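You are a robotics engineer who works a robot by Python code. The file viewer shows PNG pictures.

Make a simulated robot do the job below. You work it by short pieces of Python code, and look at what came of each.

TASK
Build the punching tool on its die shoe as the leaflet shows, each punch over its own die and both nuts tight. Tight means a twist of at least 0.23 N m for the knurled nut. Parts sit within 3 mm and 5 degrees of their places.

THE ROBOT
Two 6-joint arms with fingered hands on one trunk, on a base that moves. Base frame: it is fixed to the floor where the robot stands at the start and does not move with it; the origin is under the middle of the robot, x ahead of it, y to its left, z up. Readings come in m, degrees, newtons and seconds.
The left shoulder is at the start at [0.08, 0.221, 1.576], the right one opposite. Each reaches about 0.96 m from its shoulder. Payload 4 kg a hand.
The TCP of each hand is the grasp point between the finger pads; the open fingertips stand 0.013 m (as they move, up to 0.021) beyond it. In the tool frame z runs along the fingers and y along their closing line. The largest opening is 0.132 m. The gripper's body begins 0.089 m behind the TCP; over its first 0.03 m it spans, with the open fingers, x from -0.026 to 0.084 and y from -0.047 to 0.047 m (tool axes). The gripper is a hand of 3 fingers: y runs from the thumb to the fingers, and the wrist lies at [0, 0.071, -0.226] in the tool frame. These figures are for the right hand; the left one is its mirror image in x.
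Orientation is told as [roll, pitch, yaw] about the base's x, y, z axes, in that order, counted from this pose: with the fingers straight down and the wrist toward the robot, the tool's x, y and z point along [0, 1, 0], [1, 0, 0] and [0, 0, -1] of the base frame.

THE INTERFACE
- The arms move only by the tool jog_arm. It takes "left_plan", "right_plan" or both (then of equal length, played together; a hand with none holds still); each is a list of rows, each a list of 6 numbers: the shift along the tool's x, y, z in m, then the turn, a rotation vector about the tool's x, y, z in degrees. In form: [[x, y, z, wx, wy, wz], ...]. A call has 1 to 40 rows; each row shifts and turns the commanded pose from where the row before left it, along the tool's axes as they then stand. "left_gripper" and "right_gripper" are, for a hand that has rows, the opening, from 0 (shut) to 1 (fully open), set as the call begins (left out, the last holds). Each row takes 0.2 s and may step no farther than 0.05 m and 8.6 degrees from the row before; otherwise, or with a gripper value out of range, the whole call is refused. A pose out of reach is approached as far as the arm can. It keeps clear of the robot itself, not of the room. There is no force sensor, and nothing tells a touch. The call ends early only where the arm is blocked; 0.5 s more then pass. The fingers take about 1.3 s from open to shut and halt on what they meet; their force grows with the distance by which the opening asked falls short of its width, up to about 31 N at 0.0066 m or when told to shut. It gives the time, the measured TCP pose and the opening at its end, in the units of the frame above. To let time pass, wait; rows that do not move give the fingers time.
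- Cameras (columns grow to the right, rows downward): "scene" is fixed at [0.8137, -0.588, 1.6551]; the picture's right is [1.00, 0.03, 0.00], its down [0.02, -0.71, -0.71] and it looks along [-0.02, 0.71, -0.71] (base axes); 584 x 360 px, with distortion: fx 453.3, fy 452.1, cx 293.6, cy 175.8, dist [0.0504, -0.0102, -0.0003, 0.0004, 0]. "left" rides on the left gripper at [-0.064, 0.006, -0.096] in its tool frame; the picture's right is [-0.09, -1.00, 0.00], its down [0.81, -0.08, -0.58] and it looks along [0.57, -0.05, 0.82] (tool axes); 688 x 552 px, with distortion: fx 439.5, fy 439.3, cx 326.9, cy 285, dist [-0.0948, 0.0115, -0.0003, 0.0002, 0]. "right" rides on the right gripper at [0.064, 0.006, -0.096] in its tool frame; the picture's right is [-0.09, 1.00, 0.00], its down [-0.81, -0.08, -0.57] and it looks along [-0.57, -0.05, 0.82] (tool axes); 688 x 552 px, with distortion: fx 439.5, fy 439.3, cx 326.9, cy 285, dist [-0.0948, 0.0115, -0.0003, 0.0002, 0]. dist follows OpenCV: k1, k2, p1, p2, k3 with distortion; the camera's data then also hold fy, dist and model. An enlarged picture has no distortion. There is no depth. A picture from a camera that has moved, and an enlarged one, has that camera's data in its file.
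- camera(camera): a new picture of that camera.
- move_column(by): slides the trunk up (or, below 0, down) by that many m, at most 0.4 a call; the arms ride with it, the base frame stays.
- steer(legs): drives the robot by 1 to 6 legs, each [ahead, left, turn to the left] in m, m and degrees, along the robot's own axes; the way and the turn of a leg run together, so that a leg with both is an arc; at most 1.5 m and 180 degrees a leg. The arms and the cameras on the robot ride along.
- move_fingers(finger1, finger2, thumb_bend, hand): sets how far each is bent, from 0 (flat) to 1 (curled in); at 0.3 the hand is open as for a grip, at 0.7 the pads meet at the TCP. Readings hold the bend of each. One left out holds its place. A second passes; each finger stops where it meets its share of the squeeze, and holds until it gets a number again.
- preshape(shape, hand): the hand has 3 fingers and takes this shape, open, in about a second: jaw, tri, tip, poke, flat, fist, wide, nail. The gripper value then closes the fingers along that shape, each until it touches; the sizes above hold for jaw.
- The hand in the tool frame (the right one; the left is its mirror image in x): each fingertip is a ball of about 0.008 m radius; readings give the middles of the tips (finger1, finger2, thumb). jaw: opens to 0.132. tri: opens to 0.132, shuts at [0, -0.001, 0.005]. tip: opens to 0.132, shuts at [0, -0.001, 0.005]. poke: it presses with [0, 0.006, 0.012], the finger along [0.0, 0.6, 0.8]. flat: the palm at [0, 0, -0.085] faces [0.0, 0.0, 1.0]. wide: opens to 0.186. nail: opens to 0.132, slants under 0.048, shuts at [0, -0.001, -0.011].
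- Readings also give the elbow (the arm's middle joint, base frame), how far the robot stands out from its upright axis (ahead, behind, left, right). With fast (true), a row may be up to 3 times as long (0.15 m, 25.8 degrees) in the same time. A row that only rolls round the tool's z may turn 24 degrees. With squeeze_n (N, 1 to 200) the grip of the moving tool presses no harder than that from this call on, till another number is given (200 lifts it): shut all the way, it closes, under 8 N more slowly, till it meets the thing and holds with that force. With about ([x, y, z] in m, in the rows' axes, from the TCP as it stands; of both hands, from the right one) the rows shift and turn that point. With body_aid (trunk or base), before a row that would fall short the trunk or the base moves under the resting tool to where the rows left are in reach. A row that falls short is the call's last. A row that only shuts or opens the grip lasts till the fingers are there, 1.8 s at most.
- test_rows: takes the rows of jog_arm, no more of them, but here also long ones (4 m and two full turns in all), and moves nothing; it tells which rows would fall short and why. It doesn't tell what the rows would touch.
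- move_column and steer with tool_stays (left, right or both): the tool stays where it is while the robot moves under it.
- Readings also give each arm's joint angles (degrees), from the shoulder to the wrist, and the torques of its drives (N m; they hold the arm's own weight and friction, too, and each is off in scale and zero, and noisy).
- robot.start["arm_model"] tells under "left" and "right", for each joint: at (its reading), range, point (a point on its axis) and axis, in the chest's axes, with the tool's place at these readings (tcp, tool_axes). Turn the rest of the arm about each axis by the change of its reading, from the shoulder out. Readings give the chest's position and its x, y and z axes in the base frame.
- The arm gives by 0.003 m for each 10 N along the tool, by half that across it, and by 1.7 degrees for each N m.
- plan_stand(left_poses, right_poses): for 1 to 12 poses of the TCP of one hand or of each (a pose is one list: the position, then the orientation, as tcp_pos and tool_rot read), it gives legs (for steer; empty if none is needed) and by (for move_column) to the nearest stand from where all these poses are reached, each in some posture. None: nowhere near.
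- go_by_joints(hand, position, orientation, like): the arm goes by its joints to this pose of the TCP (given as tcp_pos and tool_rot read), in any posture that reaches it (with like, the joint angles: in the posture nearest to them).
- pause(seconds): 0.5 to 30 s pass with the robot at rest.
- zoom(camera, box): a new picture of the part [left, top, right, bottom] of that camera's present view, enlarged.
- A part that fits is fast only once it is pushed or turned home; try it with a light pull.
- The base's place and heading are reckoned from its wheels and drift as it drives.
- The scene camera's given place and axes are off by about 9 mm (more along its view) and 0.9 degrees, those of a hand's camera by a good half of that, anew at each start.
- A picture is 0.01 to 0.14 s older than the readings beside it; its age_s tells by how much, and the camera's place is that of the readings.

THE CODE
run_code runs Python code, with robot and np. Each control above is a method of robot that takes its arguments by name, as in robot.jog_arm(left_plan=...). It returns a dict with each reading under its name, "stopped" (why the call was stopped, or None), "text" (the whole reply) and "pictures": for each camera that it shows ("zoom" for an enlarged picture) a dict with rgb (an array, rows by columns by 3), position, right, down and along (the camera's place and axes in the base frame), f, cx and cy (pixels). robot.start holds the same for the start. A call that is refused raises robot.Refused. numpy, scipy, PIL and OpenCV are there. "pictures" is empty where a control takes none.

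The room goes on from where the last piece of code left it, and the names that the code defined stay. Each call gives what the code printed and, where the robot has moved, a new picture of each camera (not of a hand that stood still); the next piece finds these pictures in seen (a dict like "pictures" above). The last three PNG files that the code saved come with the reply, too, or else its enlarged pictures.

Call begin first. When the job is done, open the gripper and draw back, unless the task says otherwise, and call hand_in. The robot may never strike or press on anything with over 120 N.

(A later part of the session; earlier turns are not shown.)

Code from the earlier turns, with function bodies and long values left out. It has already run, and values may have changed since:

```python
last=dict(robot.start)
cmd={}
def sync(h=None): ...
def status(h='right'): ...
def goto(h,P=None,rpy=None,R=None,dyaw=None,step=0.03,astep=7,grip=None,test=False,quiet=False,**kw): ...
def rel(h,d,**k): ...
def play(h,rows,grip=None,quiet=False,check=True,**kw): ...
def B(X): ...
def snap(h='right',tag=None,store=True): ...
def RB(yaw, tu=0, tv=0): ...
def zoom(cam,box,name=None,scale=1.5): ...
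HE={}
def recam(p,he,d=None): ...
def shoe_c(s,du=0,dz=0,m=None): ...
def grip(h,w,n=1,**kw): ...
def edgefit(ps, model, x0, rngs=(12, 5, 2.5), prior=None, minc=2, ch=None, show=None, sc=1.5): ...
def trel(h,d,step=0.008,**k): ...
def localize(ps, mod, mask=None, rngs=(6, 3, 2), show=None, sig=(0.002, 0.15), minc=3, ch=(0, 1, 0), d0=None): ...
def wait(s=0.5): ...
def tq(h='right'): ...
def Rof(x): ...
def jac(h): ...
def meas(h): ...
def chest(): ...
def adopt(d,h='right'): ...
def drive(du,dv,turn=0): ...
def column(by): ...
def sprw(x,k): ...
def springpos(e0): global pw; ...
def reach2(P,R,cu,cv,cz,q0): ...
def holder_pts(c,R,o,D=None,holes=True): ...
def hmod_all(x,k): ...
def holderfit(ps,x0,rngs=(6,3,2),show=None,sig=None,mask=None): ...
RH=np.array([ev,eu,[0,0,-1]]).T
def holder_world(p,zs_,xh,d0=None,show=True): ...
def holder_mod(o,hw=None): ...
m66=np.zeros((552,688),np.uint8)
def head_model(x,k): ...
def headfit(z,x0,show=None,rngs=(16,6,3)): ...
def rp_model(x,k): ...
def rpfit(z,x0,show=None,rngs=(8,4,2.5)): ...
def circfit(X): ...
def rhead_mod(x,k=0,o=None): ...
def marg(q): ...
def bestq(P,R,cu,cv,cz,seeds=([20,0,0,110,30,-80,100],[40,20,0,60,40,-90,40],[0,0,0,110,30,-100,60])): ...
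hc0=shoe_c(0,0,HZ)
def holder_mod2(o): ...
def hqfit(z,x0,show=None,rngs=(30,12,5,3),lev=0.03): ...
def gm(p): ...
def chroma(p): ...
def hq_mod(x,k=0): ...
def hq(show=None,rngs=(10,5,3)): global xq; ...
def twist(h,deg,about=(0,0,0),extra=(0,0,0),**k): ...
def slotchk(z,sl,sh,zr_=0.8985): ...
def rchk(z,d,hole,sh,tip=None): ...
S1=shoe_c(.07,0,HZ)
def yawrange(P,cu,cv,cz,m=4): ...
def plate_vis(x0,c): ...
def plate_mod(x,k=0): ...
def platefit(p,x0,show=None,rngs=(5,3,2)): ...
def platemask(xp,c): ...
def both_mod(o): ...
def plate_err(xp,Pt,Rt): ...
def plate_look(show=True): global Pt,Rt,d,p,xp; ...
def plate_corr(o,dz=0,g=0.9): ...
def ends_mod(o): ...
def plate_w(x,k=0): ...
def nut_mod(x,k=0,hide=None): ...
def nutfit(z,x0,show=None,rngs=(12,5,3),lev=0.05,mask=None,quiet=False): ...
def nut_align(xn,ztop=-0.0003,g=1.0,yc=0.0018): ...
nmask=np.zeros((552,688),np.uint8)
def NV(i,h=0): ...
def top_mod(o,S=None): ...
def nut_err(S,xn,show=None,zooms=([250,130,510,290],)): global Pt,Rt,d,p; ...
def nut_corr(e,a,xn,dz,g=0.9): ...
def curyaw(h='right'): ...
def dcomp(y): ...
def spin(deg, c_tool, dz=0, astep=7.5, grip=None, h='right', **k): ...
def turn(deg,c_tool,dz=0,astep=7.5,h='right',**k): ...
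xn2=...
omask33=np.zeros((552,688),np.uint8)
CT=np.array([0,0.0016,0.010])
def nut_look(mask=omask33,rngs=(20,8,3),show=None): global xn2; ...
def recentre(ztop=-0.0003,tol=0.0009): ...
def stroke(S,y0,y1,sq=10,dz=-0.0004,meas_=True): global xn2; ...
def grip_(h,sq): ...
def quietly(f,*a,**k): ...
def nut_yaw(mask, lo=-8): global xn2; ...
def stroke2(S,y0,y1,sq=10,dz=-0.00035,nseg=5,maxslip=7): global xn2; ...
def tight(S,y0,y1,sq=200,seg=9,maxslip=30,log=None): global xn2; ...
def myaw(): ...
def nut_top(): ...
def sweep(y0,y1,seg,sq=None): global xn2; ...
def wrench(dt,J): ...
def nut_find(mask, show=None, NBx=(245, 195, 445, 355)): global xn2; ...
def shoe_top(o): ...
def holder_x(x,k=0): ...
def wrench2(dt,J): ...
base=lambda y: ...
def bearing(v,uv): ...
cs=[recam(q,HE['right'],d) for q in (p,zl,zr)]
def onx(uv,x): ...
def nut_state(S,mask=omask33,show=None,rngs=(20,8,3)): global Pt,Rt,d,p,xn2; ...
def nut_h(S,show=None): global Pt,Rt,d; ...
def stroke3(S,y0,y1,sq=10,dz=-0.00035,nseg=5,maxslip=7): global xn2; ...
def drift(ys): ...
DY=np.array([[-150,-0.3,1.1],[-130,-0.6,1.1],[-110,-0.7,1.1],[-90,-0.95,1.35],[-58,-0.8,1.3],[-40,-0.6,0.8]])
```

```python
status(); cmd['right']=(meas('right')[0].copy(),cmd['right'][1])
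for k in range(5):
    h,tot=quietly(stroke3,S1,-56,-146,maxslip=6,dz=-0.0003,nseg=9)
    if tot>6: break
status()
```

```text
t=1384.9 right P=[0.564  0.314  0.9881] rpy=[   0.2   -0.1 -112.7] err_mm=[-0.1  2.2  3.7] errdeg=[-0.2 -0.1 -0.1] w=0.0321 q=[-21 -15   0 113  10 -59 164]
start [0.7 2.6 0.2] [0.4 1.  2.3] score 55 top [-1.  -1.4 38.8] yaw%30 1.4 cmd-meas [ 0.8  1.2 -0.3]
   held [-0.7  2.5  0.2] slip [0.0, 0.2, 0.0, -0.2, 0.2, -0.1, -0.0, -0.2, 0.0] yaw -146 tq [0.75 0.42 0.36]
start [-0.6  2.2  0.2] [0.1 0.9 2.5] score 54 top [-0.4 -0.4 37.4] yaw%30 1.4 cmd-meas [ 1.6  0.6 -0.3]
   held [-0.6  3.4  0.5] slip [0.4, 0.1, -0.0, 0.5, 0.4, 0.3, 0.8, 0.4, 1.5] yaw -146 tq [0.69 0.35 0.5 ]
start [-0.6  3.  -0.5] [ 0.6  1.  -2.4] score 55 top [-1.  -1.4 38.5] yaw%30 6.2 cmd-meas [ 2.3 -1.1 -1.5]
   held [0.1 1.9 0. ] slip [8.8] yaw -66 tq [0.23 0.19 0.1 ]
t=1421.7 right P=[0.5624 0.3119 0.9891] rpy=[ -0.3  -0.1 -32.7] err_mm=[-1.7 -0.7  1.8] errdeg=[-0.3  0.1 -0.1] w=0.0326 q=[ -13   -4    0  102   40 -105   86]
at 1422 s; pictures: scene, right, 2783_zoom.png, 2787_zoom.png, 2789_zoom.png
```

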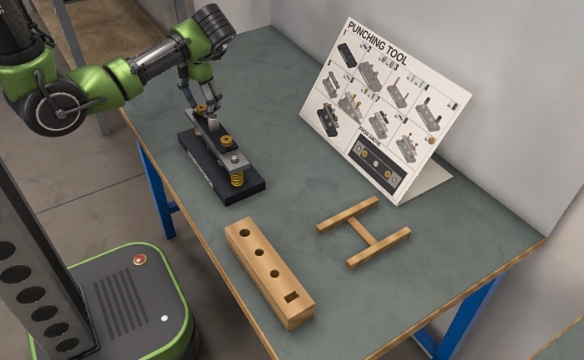

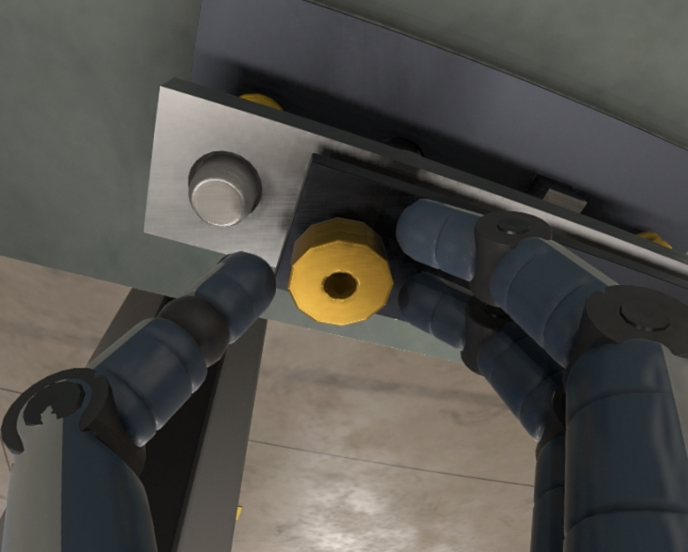

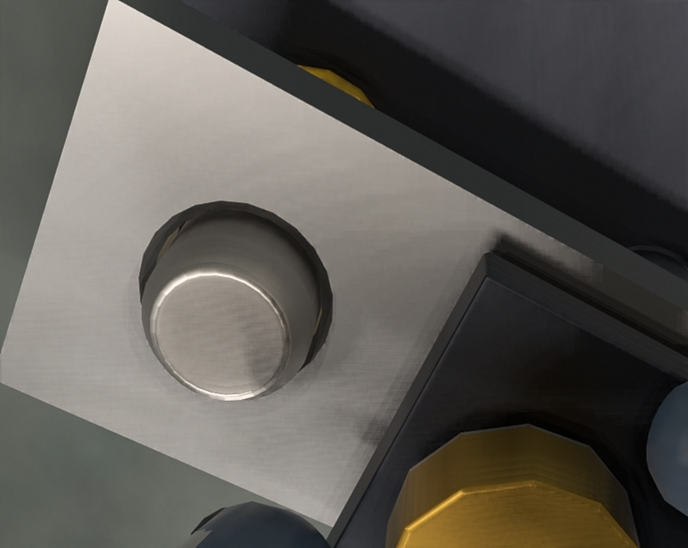

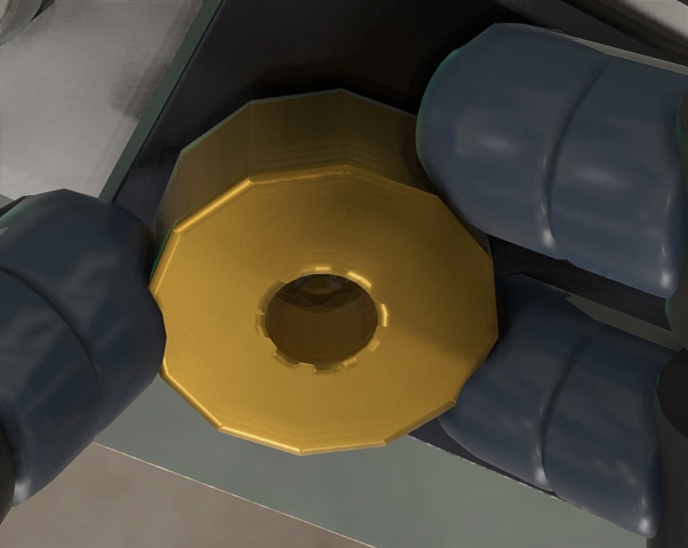

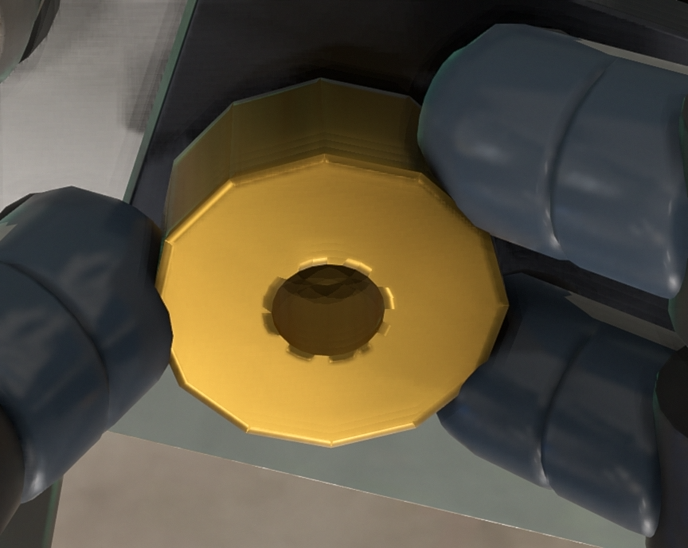

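```python
def sweep2(y0,y1,seg,sq=None,ztop=-0.0008,pre=8):
    global xn2
    turn(y0+pre-curyaw(),CT,astep=7.5,check=False); turn(-pre,CT,astep=4,check=False); wait(0.5)
    a,s=nut_find(omask33); y_0=(myaw()-a)%30; print('start',np.round(xn2[:3]*1000,1),'score',round(s),'yaw%30',round(y_0,1))
    if sq:
        assert s>15
        e=xn2[:3]-np.array([0,0.0016,ztop]); 
        if np.abs(e).max()>0.0007:
            trel('right',e*0.8,quiet=True); wait(0.5); a,s=nut_find(omask33); print('  recentred',np.round(xn2[:3]*1000,1))
        grip_('right',sq); wait(1.0); a,_=nut_find(nmask); print('  gripped',np.round(xn2[:3]*1000,1),'yaw%30',round((myaw()-a)%30,1))
    L=[(curyaw(),tq('right'),jac('right'))]
    while curyaw()-seg>=y1-0.5:
        turn(-seg,CT,astep=4.5,check=False); L.append((curyaw(),tq('right'),jac('right')))
        if sq:
            a,_=nut_find(nmask); y,t,J=L[-1]; w,sd=wrench2(t-base2(y),J)
            print(f'  yaw {y:.0f} nut',np.round(xn2[:3]*1000,1),'yaw%30',round((myaw()-a)%30,1),'F',np.round(B(w[:3]),1),'M',np.round(w[3:],2),'sd',round(sd,2))
    if sq: play('right',[[0]*6]*3,grip=0.033/0.132,quiet=True,check=False); wait(0.5)
    a,s=nut_find(omask33); print('nut yaw%30',round(y_0,1),'->',round((myaw()-a)%30,1),np.round(xn2[:3]*1000,1))
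    return L
sync('right'); cmd['right']=(cmd['right'][0],cmd['right'][1])
Lb=quietly(sweep2,-62,-110,6)
Lb+=quietly(sweep2,-62,-110,6)
Yb=np.array([l[0] for l in Lb]); Tb=np.array([l[1] for l in Lb]); cb=np.polyfit(Yb+86,Tb,2)
def base2(y): return np.array([np.polyval(cb[:,j],y+86) for j in range(7)])
print(np.round(np.std(Tb-np.array([base2(y) for y in Yb]),0),2))
```

```text
start [-0.9  2.4  0.5] score 57 yaw%30 6.1
nut yaw%30 6.1 -> 6.3 [-0.5  2.4  1.3]
start [-0.6  1.2  0.6] score 57 yaw%30 6.2
nut yaw%30 6.2 -> 5.8 [-1.8  2.2  0.7]
[0.33 0.36 0.22 0.37 0.04 0.05 0.04]
at 1442 s; pictures: scene, right, 2804_zoom.png, 2808_zoom.png, 2817_zoom.png
```

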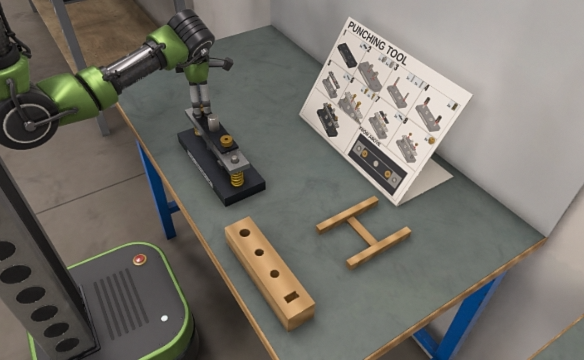

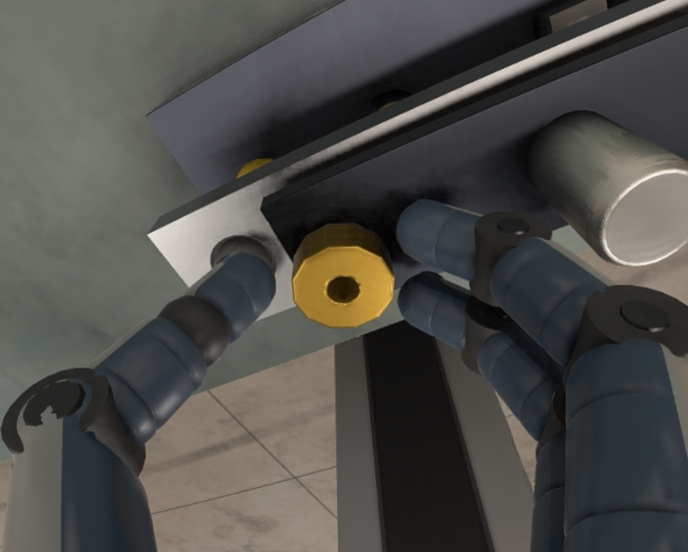

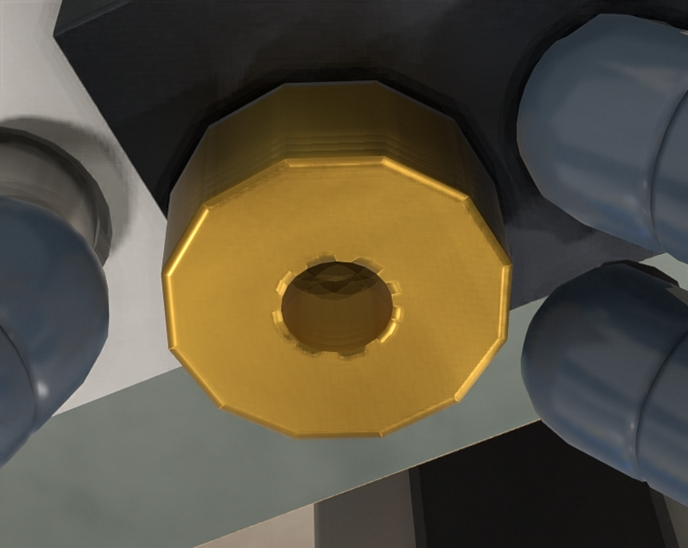

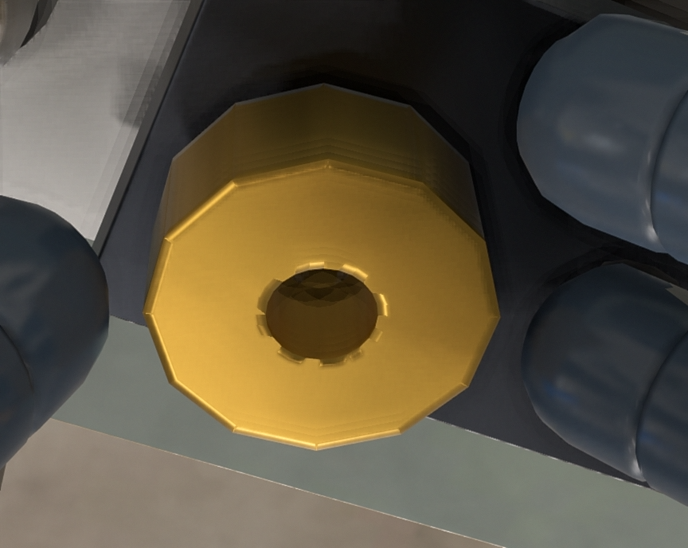

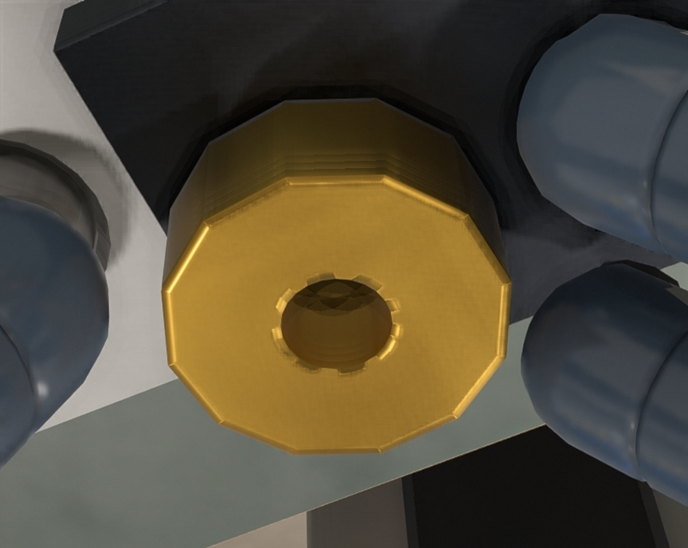

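```python
L1=quietly(sweep2,-62,-92,6,sq=200); status()
```

```text
start [-0.5  1.8  0.8] score 57 yaw%30 6.0
  recentred [-0.4  1.1 -1.2]
  gripped [-0.2  1.9 -2. ] yaw%30 5.4
  yaw -68 nut [-0.1  1.8 -1.8] yaw%30 0.2 F [-2.   1.  -4.5] M [ 0.04 -0.02  0.28] sd 0.07
  yaw -74 nut [-0.1  1.9 -1.9] yaw%30 24.8 F [-0.   3.  -6.5] M [-0.05 -0.03  0.25] sd 0.07
  yaw -80 nut [-0.1  1.8 -1.8] yaw%30 20.0 F [-1.   3.8 -6.2] M [-0.03 -0.03  0.2 ] sd 0.07
  yaw -86 nut [-0.1  1.9 -1.9] yaw%30 14.9 F [ 1.   2.7 -6.2] M [-0.02 -0.02  0.28] sd 0.07
  yaw -92 nut [-2.5  1.4 -1.1] yaw%30 15.0 F [ 2.2 -0.4 -4.3] M [-0.01  0.    0.04] sd 0.07
nut yaw%30 6.0 -> 15.6 [-0.8  1.2 -0.6]
t=1454.0 right P=[0.5646 0.3119 0.9873] rpy=[ -0.4   0.1 -58.4] err_mm=[ 1.6 -0.  -0.5] errdeg=[0.1 0.2 0.2] w=0.0322 q=[-12  -8   0 106  39 -88 106]
at 1454 s; pictures: scene, right, 2837_zoom.png, 2839_zoom.png, 2842_zoom.png
```

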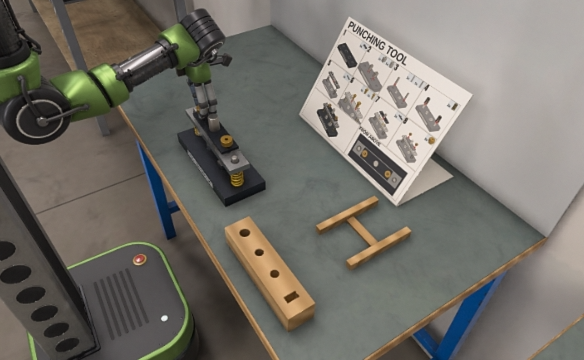

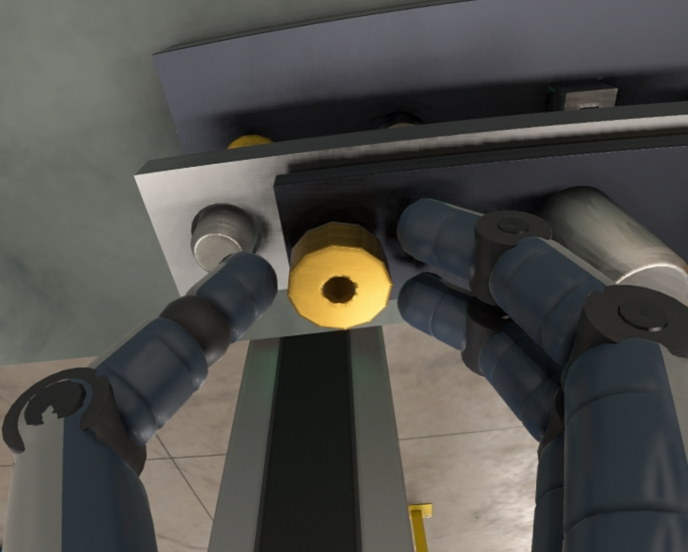

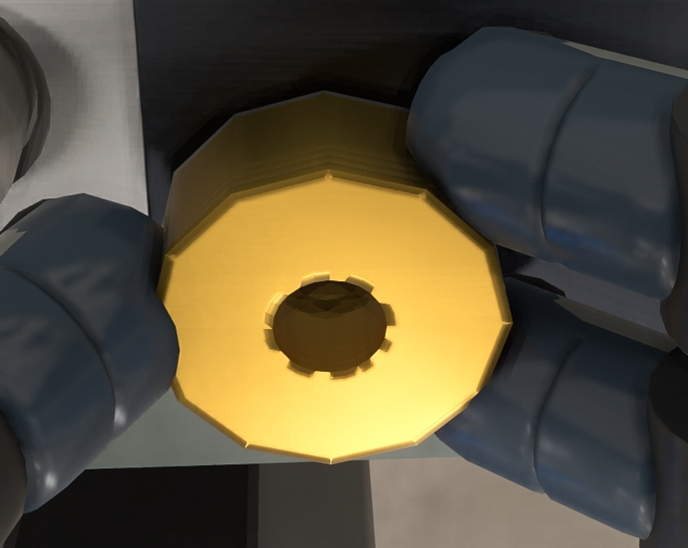

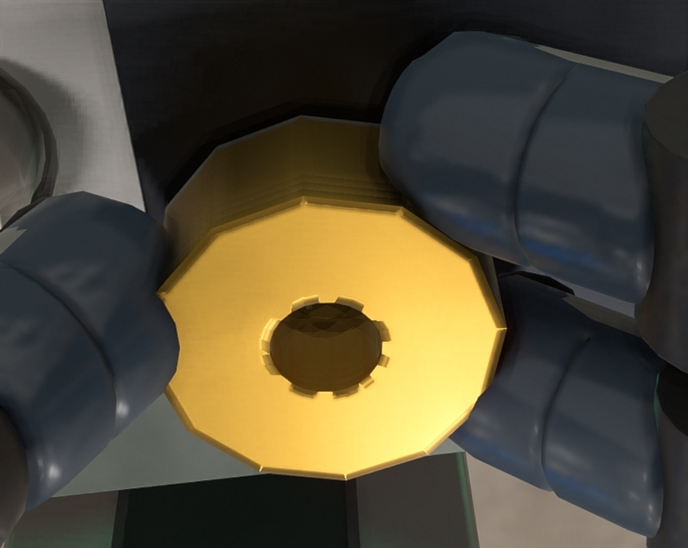

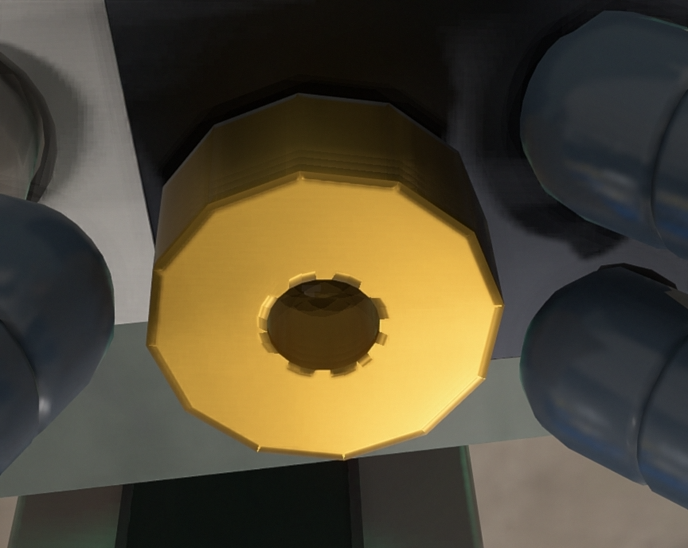

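```python
L2=quietly(sweep2,-62,-92,5,sq=200); status()
```

```text
start [ 0.3  1.6 -0.9] score 57 yaw%30 14.5
  gripped [ 0.3  2.4 -1.4] yaw%30 14.8
  yaw -67 nut [ 0.1  2.3 -1.4] yaw%30 14.1 F [-0.5  2.7 -2.7] M [-0.   -0.02  0.21] sd 0.07
  yaw -72 nut [-0.1  2.4 -1.6] yaw%30 13.1 F [ 0.2  2.8 -2.4] M [0.   0.02 0.26] sd 0.07
  yaw -77 nut [-0.3  2.3 -1.4] yaw%30 9.5 F [ 0.4  2.8 -3.6] M [-0.03 -0.02  0.29] sd 0.07
  yaw -82 nut [-0.5  2.3 -1.4] yaw%30 5.2 F [ 0.3  3.1 -2.2] M [-0.03 -0.01  0.33] sd 0.07
  yaw -87 nut [-0.5  2.3 -1.5] yaw%30 1.0 F [ 0.3  3.1 -2.9] M [-0.02 -0.01  0.32] sd 0.07
  yaw -92 nut [-0.7  2.4 -1.5] yaw%30 26.8 F [ 2.1  1.2 -1.5] M [-0.01  0.01  0.37] sd 0.07
nut yaw%30 14.5 -> 27.6 [ 0.   2.  -1.1]
t=1466.0 right P=[0.5632 0.3139 0.986 ] rpy=[ -0.4  -0.2 -58.8] err_mm=[ 0.2  2.  -1.8] errdeg=[-0.1  0.  -0.2] w=0.0335 q=[-13  -8   0 106  39 -88 106]
at 1466 s; pictures: scene, 2860_zoom.png, 2862_zoom.png, 2865_zoom.png
```

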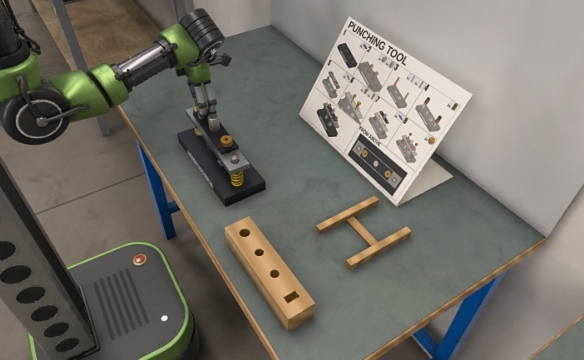

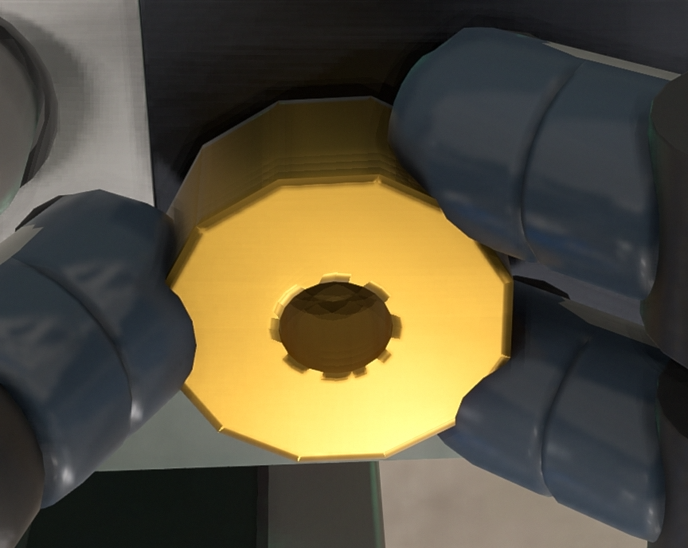

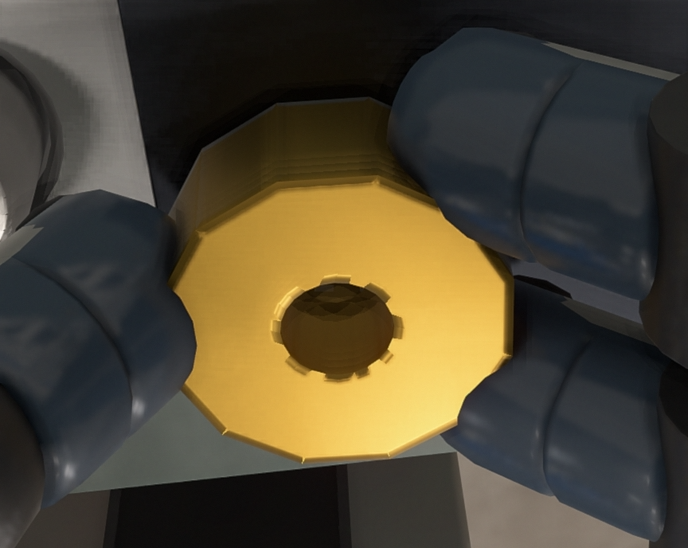

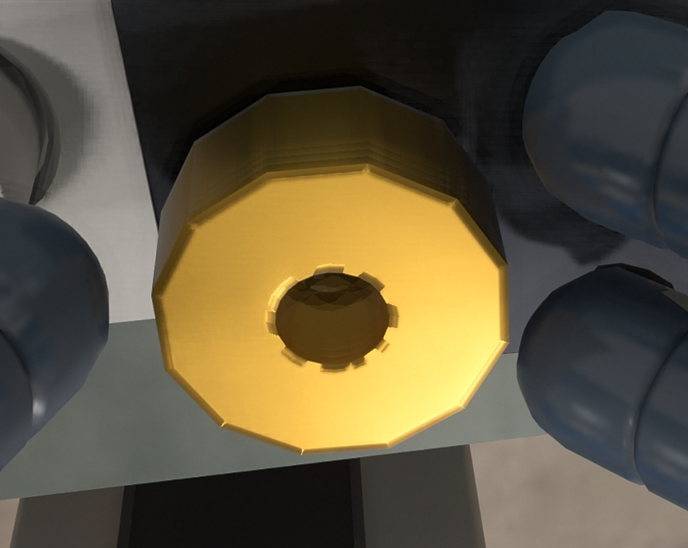

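```python
L3=quietly(sweep2,-70,-95,5,sq=200); status()
```

```text
start [-0.6  2.5 -0.7] score 57 yaw%30 27.7
  recentred [-0.   1.4 -0.6]
  gripped [-0.2  1.4 -1.6] yaw%30 27.9
  yaw -75 nut [ 0.3  1.7 -2. ] yaw%30 28.2 F [ 1.3 -0.8 -2.5] M [-0.02 -0.    0.  ] sd 0.07
  yaw -80 nut [-0.3  1.4 -1.9] yaw%30 27.3 F [ 1.8  1.2 -2.1] M [-0.01  0.02  0.28] sd 0.07
  yaw -85 nut [-0.9  1.4 -1.8] yaw%30 26.9 F [ 2.2  2.5 -2.1] M [-0.05 -0.03  0.22] sd 0.07
  yaw -90 nut [-1.2  1.5 -2.1] yaw%30 25.1 F [ 2.8  1.1 -1.3] M [-0.05 -0.06  0.24] sd 0.07
  yaw -95 nut [-1.8  1.4 -1.7] yaw%30 23.8 F [ 3.4  0.7 -1.2] M [-0.01  0.01  0.34] sd 0.07
nut yaw%30 27.7 -> 24.9 [-0.2  1.2 -1.4]
t=1478.0 right P=[0.5644 0.311  0.9867] rpy=[ -0.2  -0.1 -61.6] err_mm=[ 1.1 -0.2 -1.1] errdeg=[ 0.  -0.1 -0. ] w=0.0338 q=[-13  -9   0 107  38 -86 108]
at 1478 s; pictures: scene, 2885_zoom.png, 2887_zoom.png, 2890_zoom.png
```

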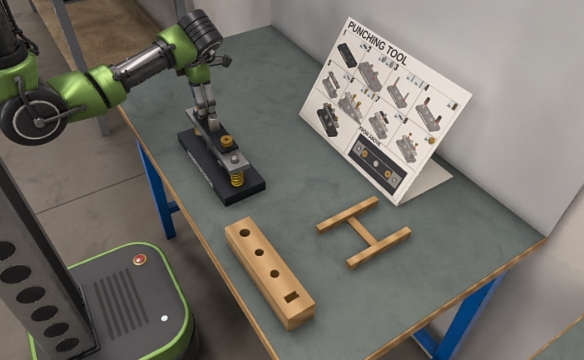

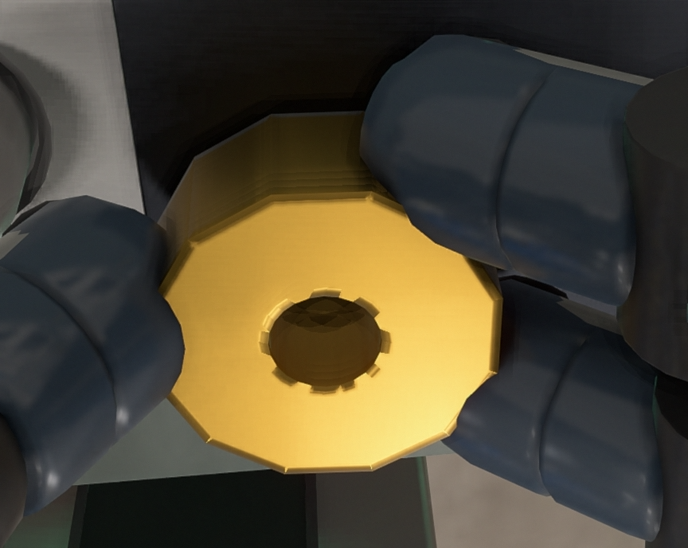

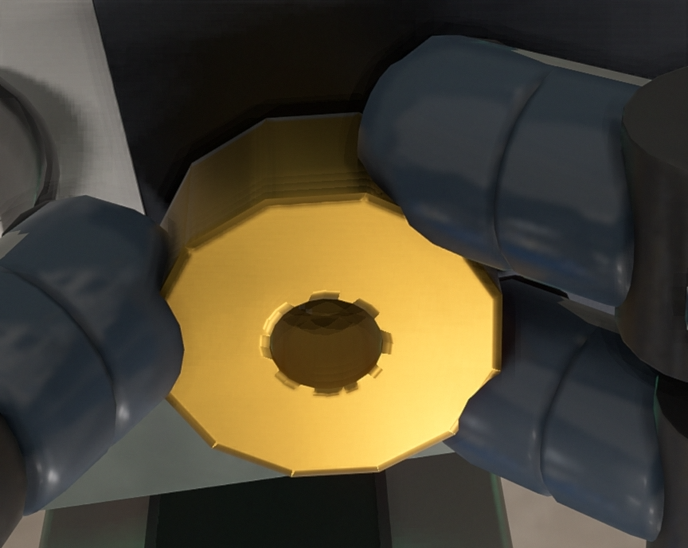

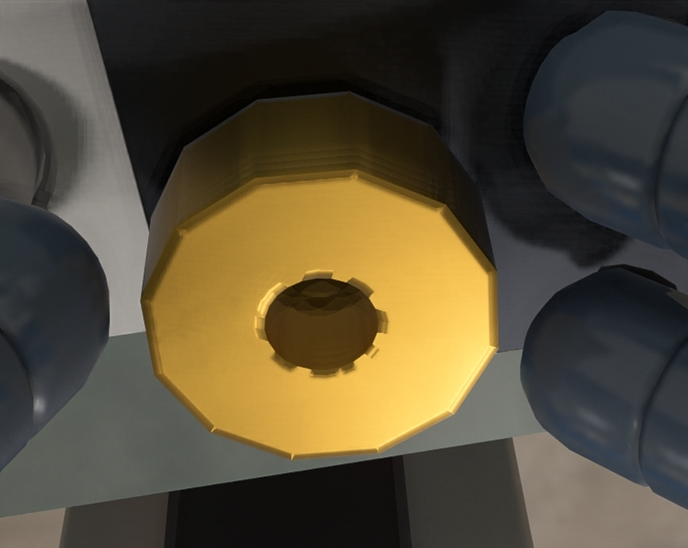

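```python
L4=quietly(sweep2,-60,-80,4,sq=200); status()
```

```text
start [-0.2  1.1 -0.3] score 55 yaw%30 24.7
  gripped [ 0.1  1.5 -1. ] yaw%30 24.7
  yaw -64 nut [-0.1  1.4 -0.9] yaw%30 23.9 F [ 0.   1.9 -2.7] M [-0.01 -0.05  0.19] sd 0.07
  yaw -68 nut [-0.6  1.3 -0.9] yaw%30 24.7 F [ 2.5  1.2 -2.9] M [0.03 0.   0.18] sd 0.07
  yaw -72 nut [-2.   0.8 -0.9] yaw%30 24.5 F [ 3.4  0.3 -0.4] M [-0.04 -0.06  0.12] sd 0.07
  yaw -76 nut [-2.5  0.5 -0.8] yaw%30 24.4 F [ 3.6  0.5 -2.2] M [-0.01 -0.02  0.18] sd 0.07
  yaw -80 nut [-2.9  0.6 -1. ] yaw%30 24.0 F [ 3.2  1.5 -2.1] M [-0.02 -0.03  0.19] sd 0.07
nut yaw%30 24.7 -> 25.1 [-0.5  0.7 -0.4]
t=1488.9 right P=[0.5637 0.3117 0.9877] rpy=[ -0.4  -0.1 -46.8] err_mm=[ 0.7  0.7 -0.1] errdeg=[-0.1  0.1 -0.2] w=0.0337 q=[-12  -6   0 104  40 -96  97]
at 1489 s; pictures: scene, right, 2906_zoom.png, 2908_zoom.png, 2911_zoom.png
```

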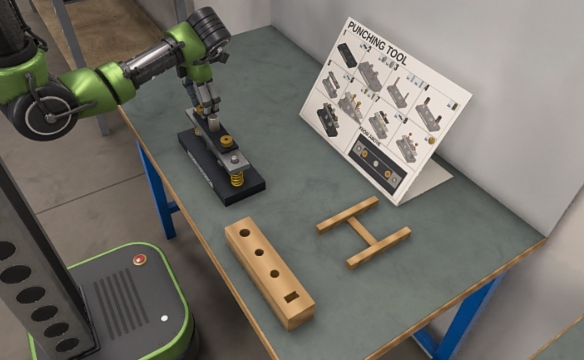

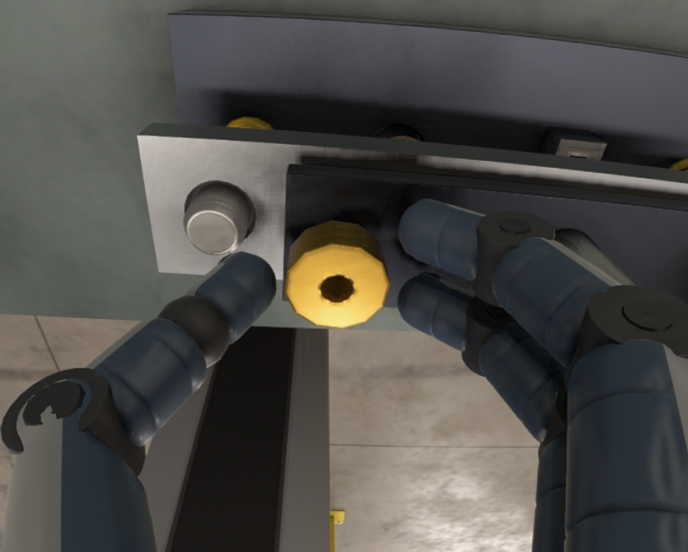

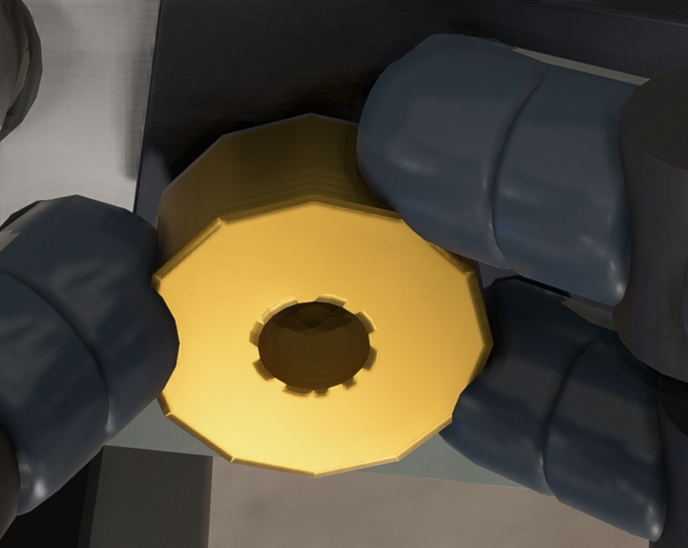

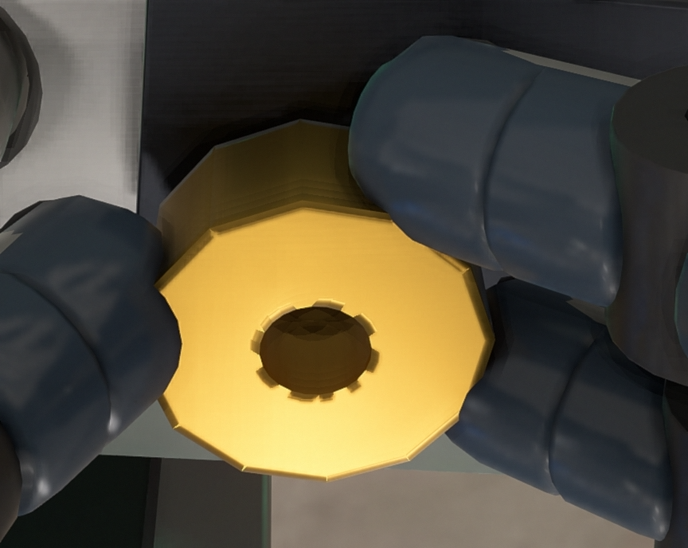

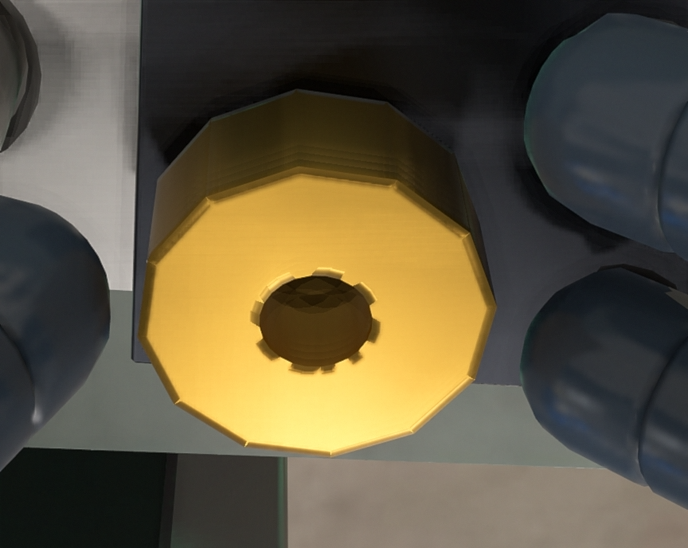

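```python
def sweep3(y0,y1,seg,sq=200,tgt=(0.0005,0.0022,-0.0008),pre=8,maxwalk=0.0028):
    global xn2
    turn(y0+pre-curyaw(),CT,astep=7.5,check=False); turn(-pre,CT,astep=4,check=False); wait(0.5)
    a,s=nut_find(omask33); y_0=(myaw()-a)%30; assert s>15
    for it in range(2):
        e=xn2[:3]-np.array(tgt)
        if np.abs(e).max()>0.0006:
            trel('right',e*0.7,quiet=True); wait(0.5); a,s=nut_find(omask33)
    print('start',np.round(xn2[:3]*1000,1),'yaw%30',round(y_0,1))
    grip_('right',sq); wait(1.0); a,_=nut_find(nmask); print('  gripped',np.round(xn2[:3]*1000,1),'a',round(a,1),'yaw%30',round((myaw()-a)%30,1),'w',last['right_grip_width'])
    L=[]
    while curyaw()-seg>=y1-0.5:
        turn(-seg,CT,astep=4.5,check=False); L.append((curyaw(),tq('right'),jac('right')))
        a,_=nut_find(nmask); y,t,J=L[-1]; w,sd=wrench2(t-base2(y),J)
        print(f'  yaw {y:.0f} nut',np.round(xn2[:3]*1000,1),'a',round(a,1),'yaw%30',round((myaw()-a)%30,1),'F',np.round(B(w[:3]),1),'M',np.round(w[3:],2))
        if xn2[0]<-maxwalk: break
    play('right',[[0]*6]*3,grip=0.033/0.132,quiet=True,check=False); wait(0.5)
    a,s=nut_find(omask33); print('nut yaw%30',round(y_0,1),'->',round((myaw()-a)%30,1),np.round(xn2[:3]*1000,1))
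    return L
L5=quietly(sweep3,-80,-110,3); status()
```

```text
start [ 0.5  1.7 -0.6] yaw%30 25.0
  gripped [ 0.4  2.8 -1.5] a 14.8 yaw%30 24.9 w 0.0195
  yaw -83 nut [ 0.4  2.9 -1.6] a 12.3 yaw%30 24.7 F [-0.4  2.8 -3. ] M [-0.05 -0.05  0.05]
  yaw -86 nut [ 0.6  2.9 -1.7] a 10.2 yaw%30 24.3 F [ 0.4  2.8 -4.9] M [-0.02  0.02  0.2 ]
  yaw -89 nut [ 0.   2.9 -1.1] a 7.2 yaw%30 24.2 F [ 1.7  1.7 -6.3] M [ 0.04 -0.02  0.23]
  yaw -92 nut [-0.3  3.1 -1.4] a 4.4 yaw%30 23.8 F [ 2.  -0.7 -3.6] M [0.   0.04 0.41]
  yaw -95 nut [-0.7  3.  -1.3] a 1.8 yaw%30 23.7 F [ 2.3  0.5 -1.6] M [-0.05 -0.03  0.38]
  yaw -98 nut [-0.7  3.1 -1.4] a 1.4 yaw%30 21.4 F [ 2.8  0.5 -2.4] M [-0.02  0.02  0.38]
  yaw -101 nut [-0.9  3.1 -1.3] a 0.4 yaw%30 19.3 F [ 3.1  0.  -2.7] M [0.01 0.02 0.42]
  yaw -104 nut [-1.   3.1 -1.2] a -0.2 yaw%30 17.3 F [ 3.4  0.6 -2. ] M [-0.01  0.    0.44]
  yaw -107 nut [-1.   3.  -1.1] a -0.2 yaw%30 13.9 F [ 3.4  1.6 -4.1] M [ 0.02 -0.01  0.49]
  yaw -110 nut [-0.9  3.  -1.4] a -0.5 yaw%30 11.3 F [ 3.3  0.5 -2.5] M [0.03 0.01 0.43]
nut yaw%30 25.0 -> 13.0 [ 0.2  2.2 -0.6]
t=1503.7 right P=[0.5629 0.3136 0.9882] rpy=[ -0.2  -0.2 -76.3] err_mm=[1.2 1.7 0.3] errdeg=[-0.1 -0.1  0.3] w=0.0343 q=[-14 -11   0 109  34 -77 121]
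at 1504 s; pictures: scene, right, 2945_zoom.png, 2947_zoom.png, 2950_zoom.png
```

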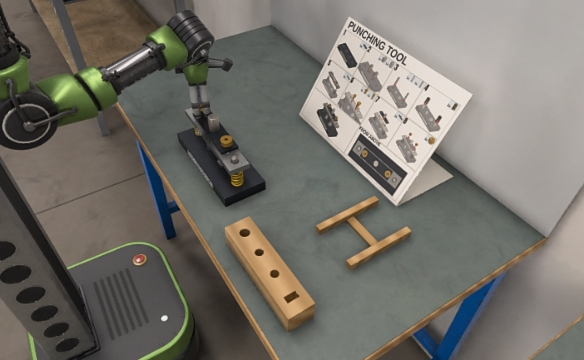

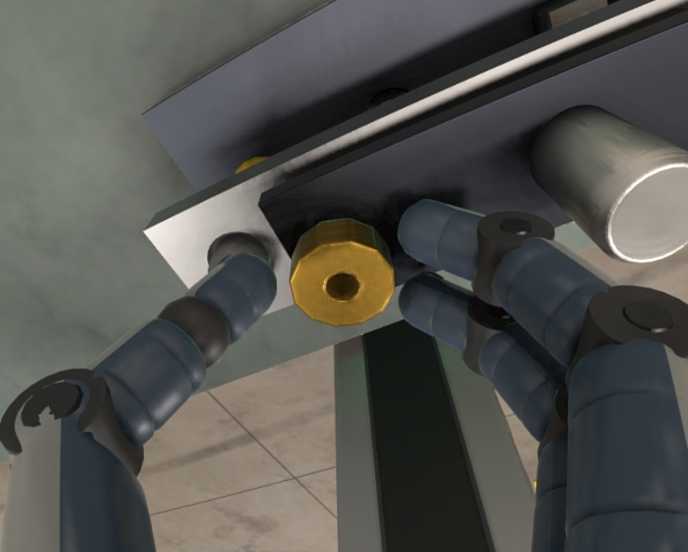

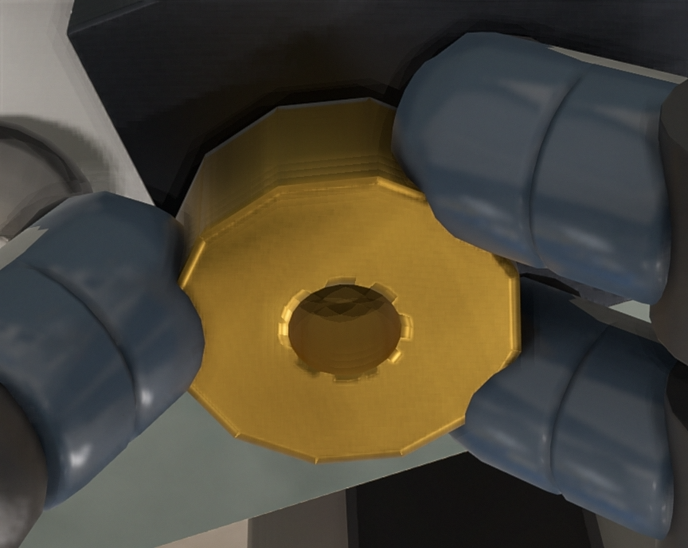

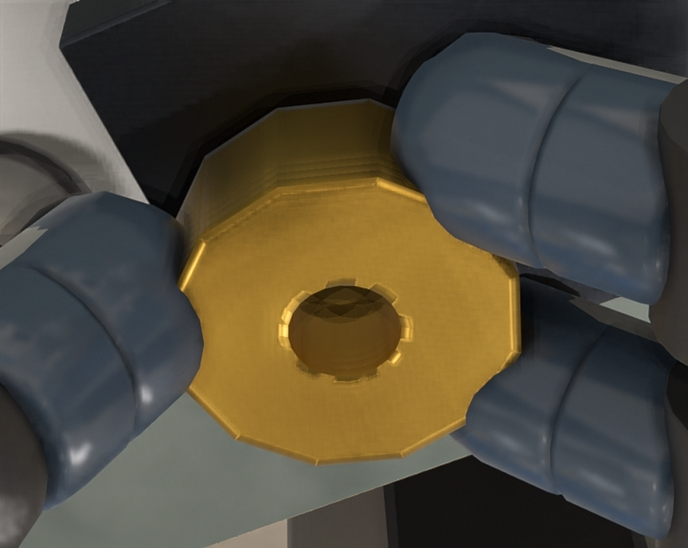

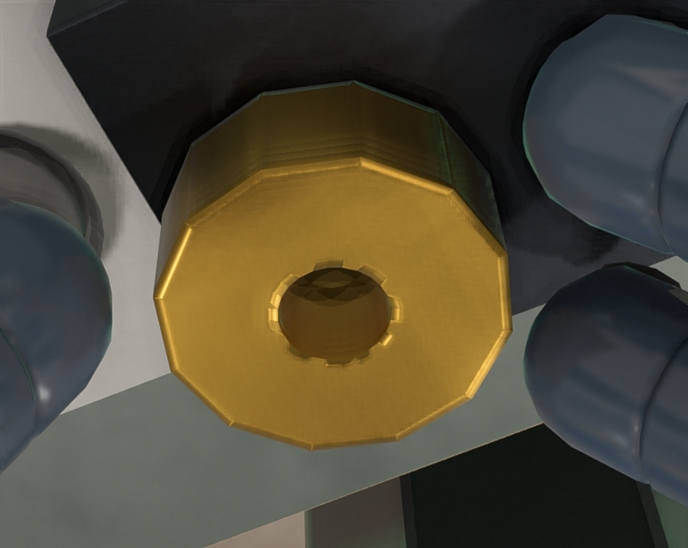

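```python
sync('right'); rel('right',[0,0,0.04],quiet=True,step=0.01); rel('right',[0,0,0.04],quiet=True); grip('right',0.066,3)
goto('right',np.r_[hc0[:2],1.07],R=RB(-90),test=True)
```

```text
w 0.0656 bend [0.5, 0.5, 0.5] tips [[0.0122, 0.0402, 0.0055], [-0.0124, 0.0418, 0.0045], [0.0004, -0.0418, 0.0036]]
every row is in reach
right fingertips at the last pose, as now bent (base frame): [[0.637, 0.23, 1.063], [0.618, 0.216, 1.064], [0.582, 0.292, 1.065]]
at 1507 s; pictures: scene, right
```

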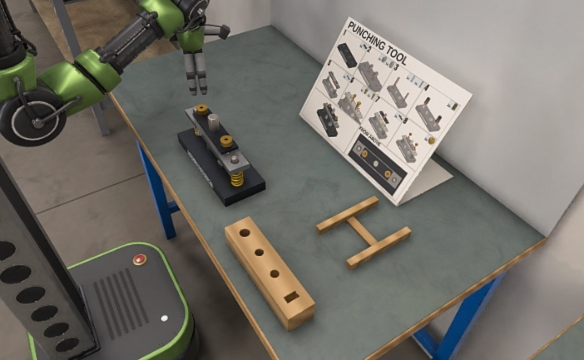

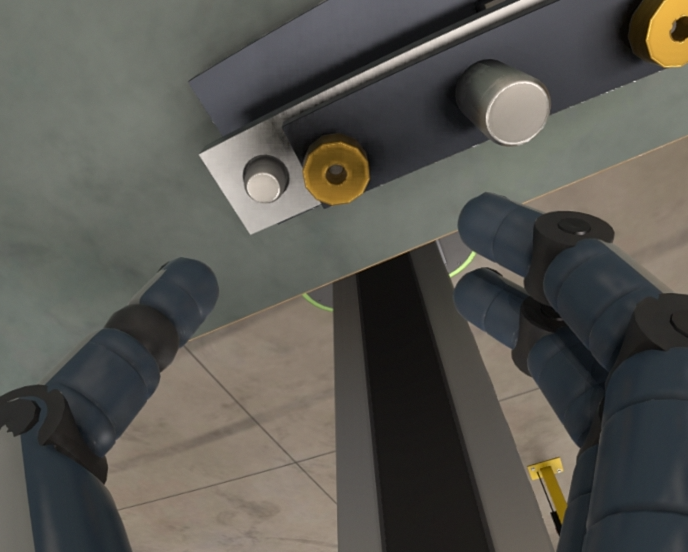

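```python
goto('right',np.r_[hc0[:2],1.07],R=RB(-90),quiet=True); wait(0.5)
def holder_check(show=True):
    global dS,xH,cs
    p=snap(); zl=zoom('right',[50,20,290,230]); zr=zoom('right',[430,0,670,200])
    Pt,Rt,dS=localize([p,zl,zr],shoe_top,m66,rngs=(10,5,3,2),sig=(0.004,0.15),d0=np.r_[dS[:3],0,0,0],minc=2,show=('a.png',) if show else None)
    cs=[recam(q,HE['right'],dS) for q in (p,zl,zr)]
    x0=np.r_[hc0,0,0,0]
    xH=edgefit(cs,holder_x,x0,rngs=(22,10,4,2.5),prior=lambda x:(x-x0)/np.array([.01,.01,.001,.01,.01,.1]),show='b.png' if show else None)
    R=Rof(xH)@RH
    print('holder centre off (u,v,z) mm',np.round(B(xH[:3]-hc0)*1000,2),'rot deg',np.round(np.degrees(xH[3:]),2))
    for s in (0.105,-0.105): print('  at s',s,np.round(B(xH[:3]+R[:,0]*s-(hc0+RH[:,0]*s))*1000,2))
    return p,zl,zr
print(RH, hc0, shoe_c(0))
dS=np.array([-0.0015,0.0027,0,0,0,0])
ps=holder_check()
```

```text
[[-0.5762  0.8173  0.    ]
 [ 0.8173  0.5762  0.    ]
 [ 0.      0.     -1.    ]] [0.6019 0.2584 0.9501] [0.6019 0.2584 0.8796]
  loc n=173 med=0.34 inl=1.00 d_mm=[-2.67  3.74 -0.59] deg=[0.05 0.02 0.47] sd=[0.53 0.6  0.12]
  fit n=342 med=0.24px inl=1.00
holder centre off (u,v,z) mm [-1.91 -0.74 -0.22] rot deg [ 0.19  0.09 -1.5 ]
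  at s 0.105 [ 0.84 -0.7   0.16]
  at s -0.105 [-4.66 -0.79 -0.6 ]
at 1509 s; pictures: scene, right, a.png, b.png
```

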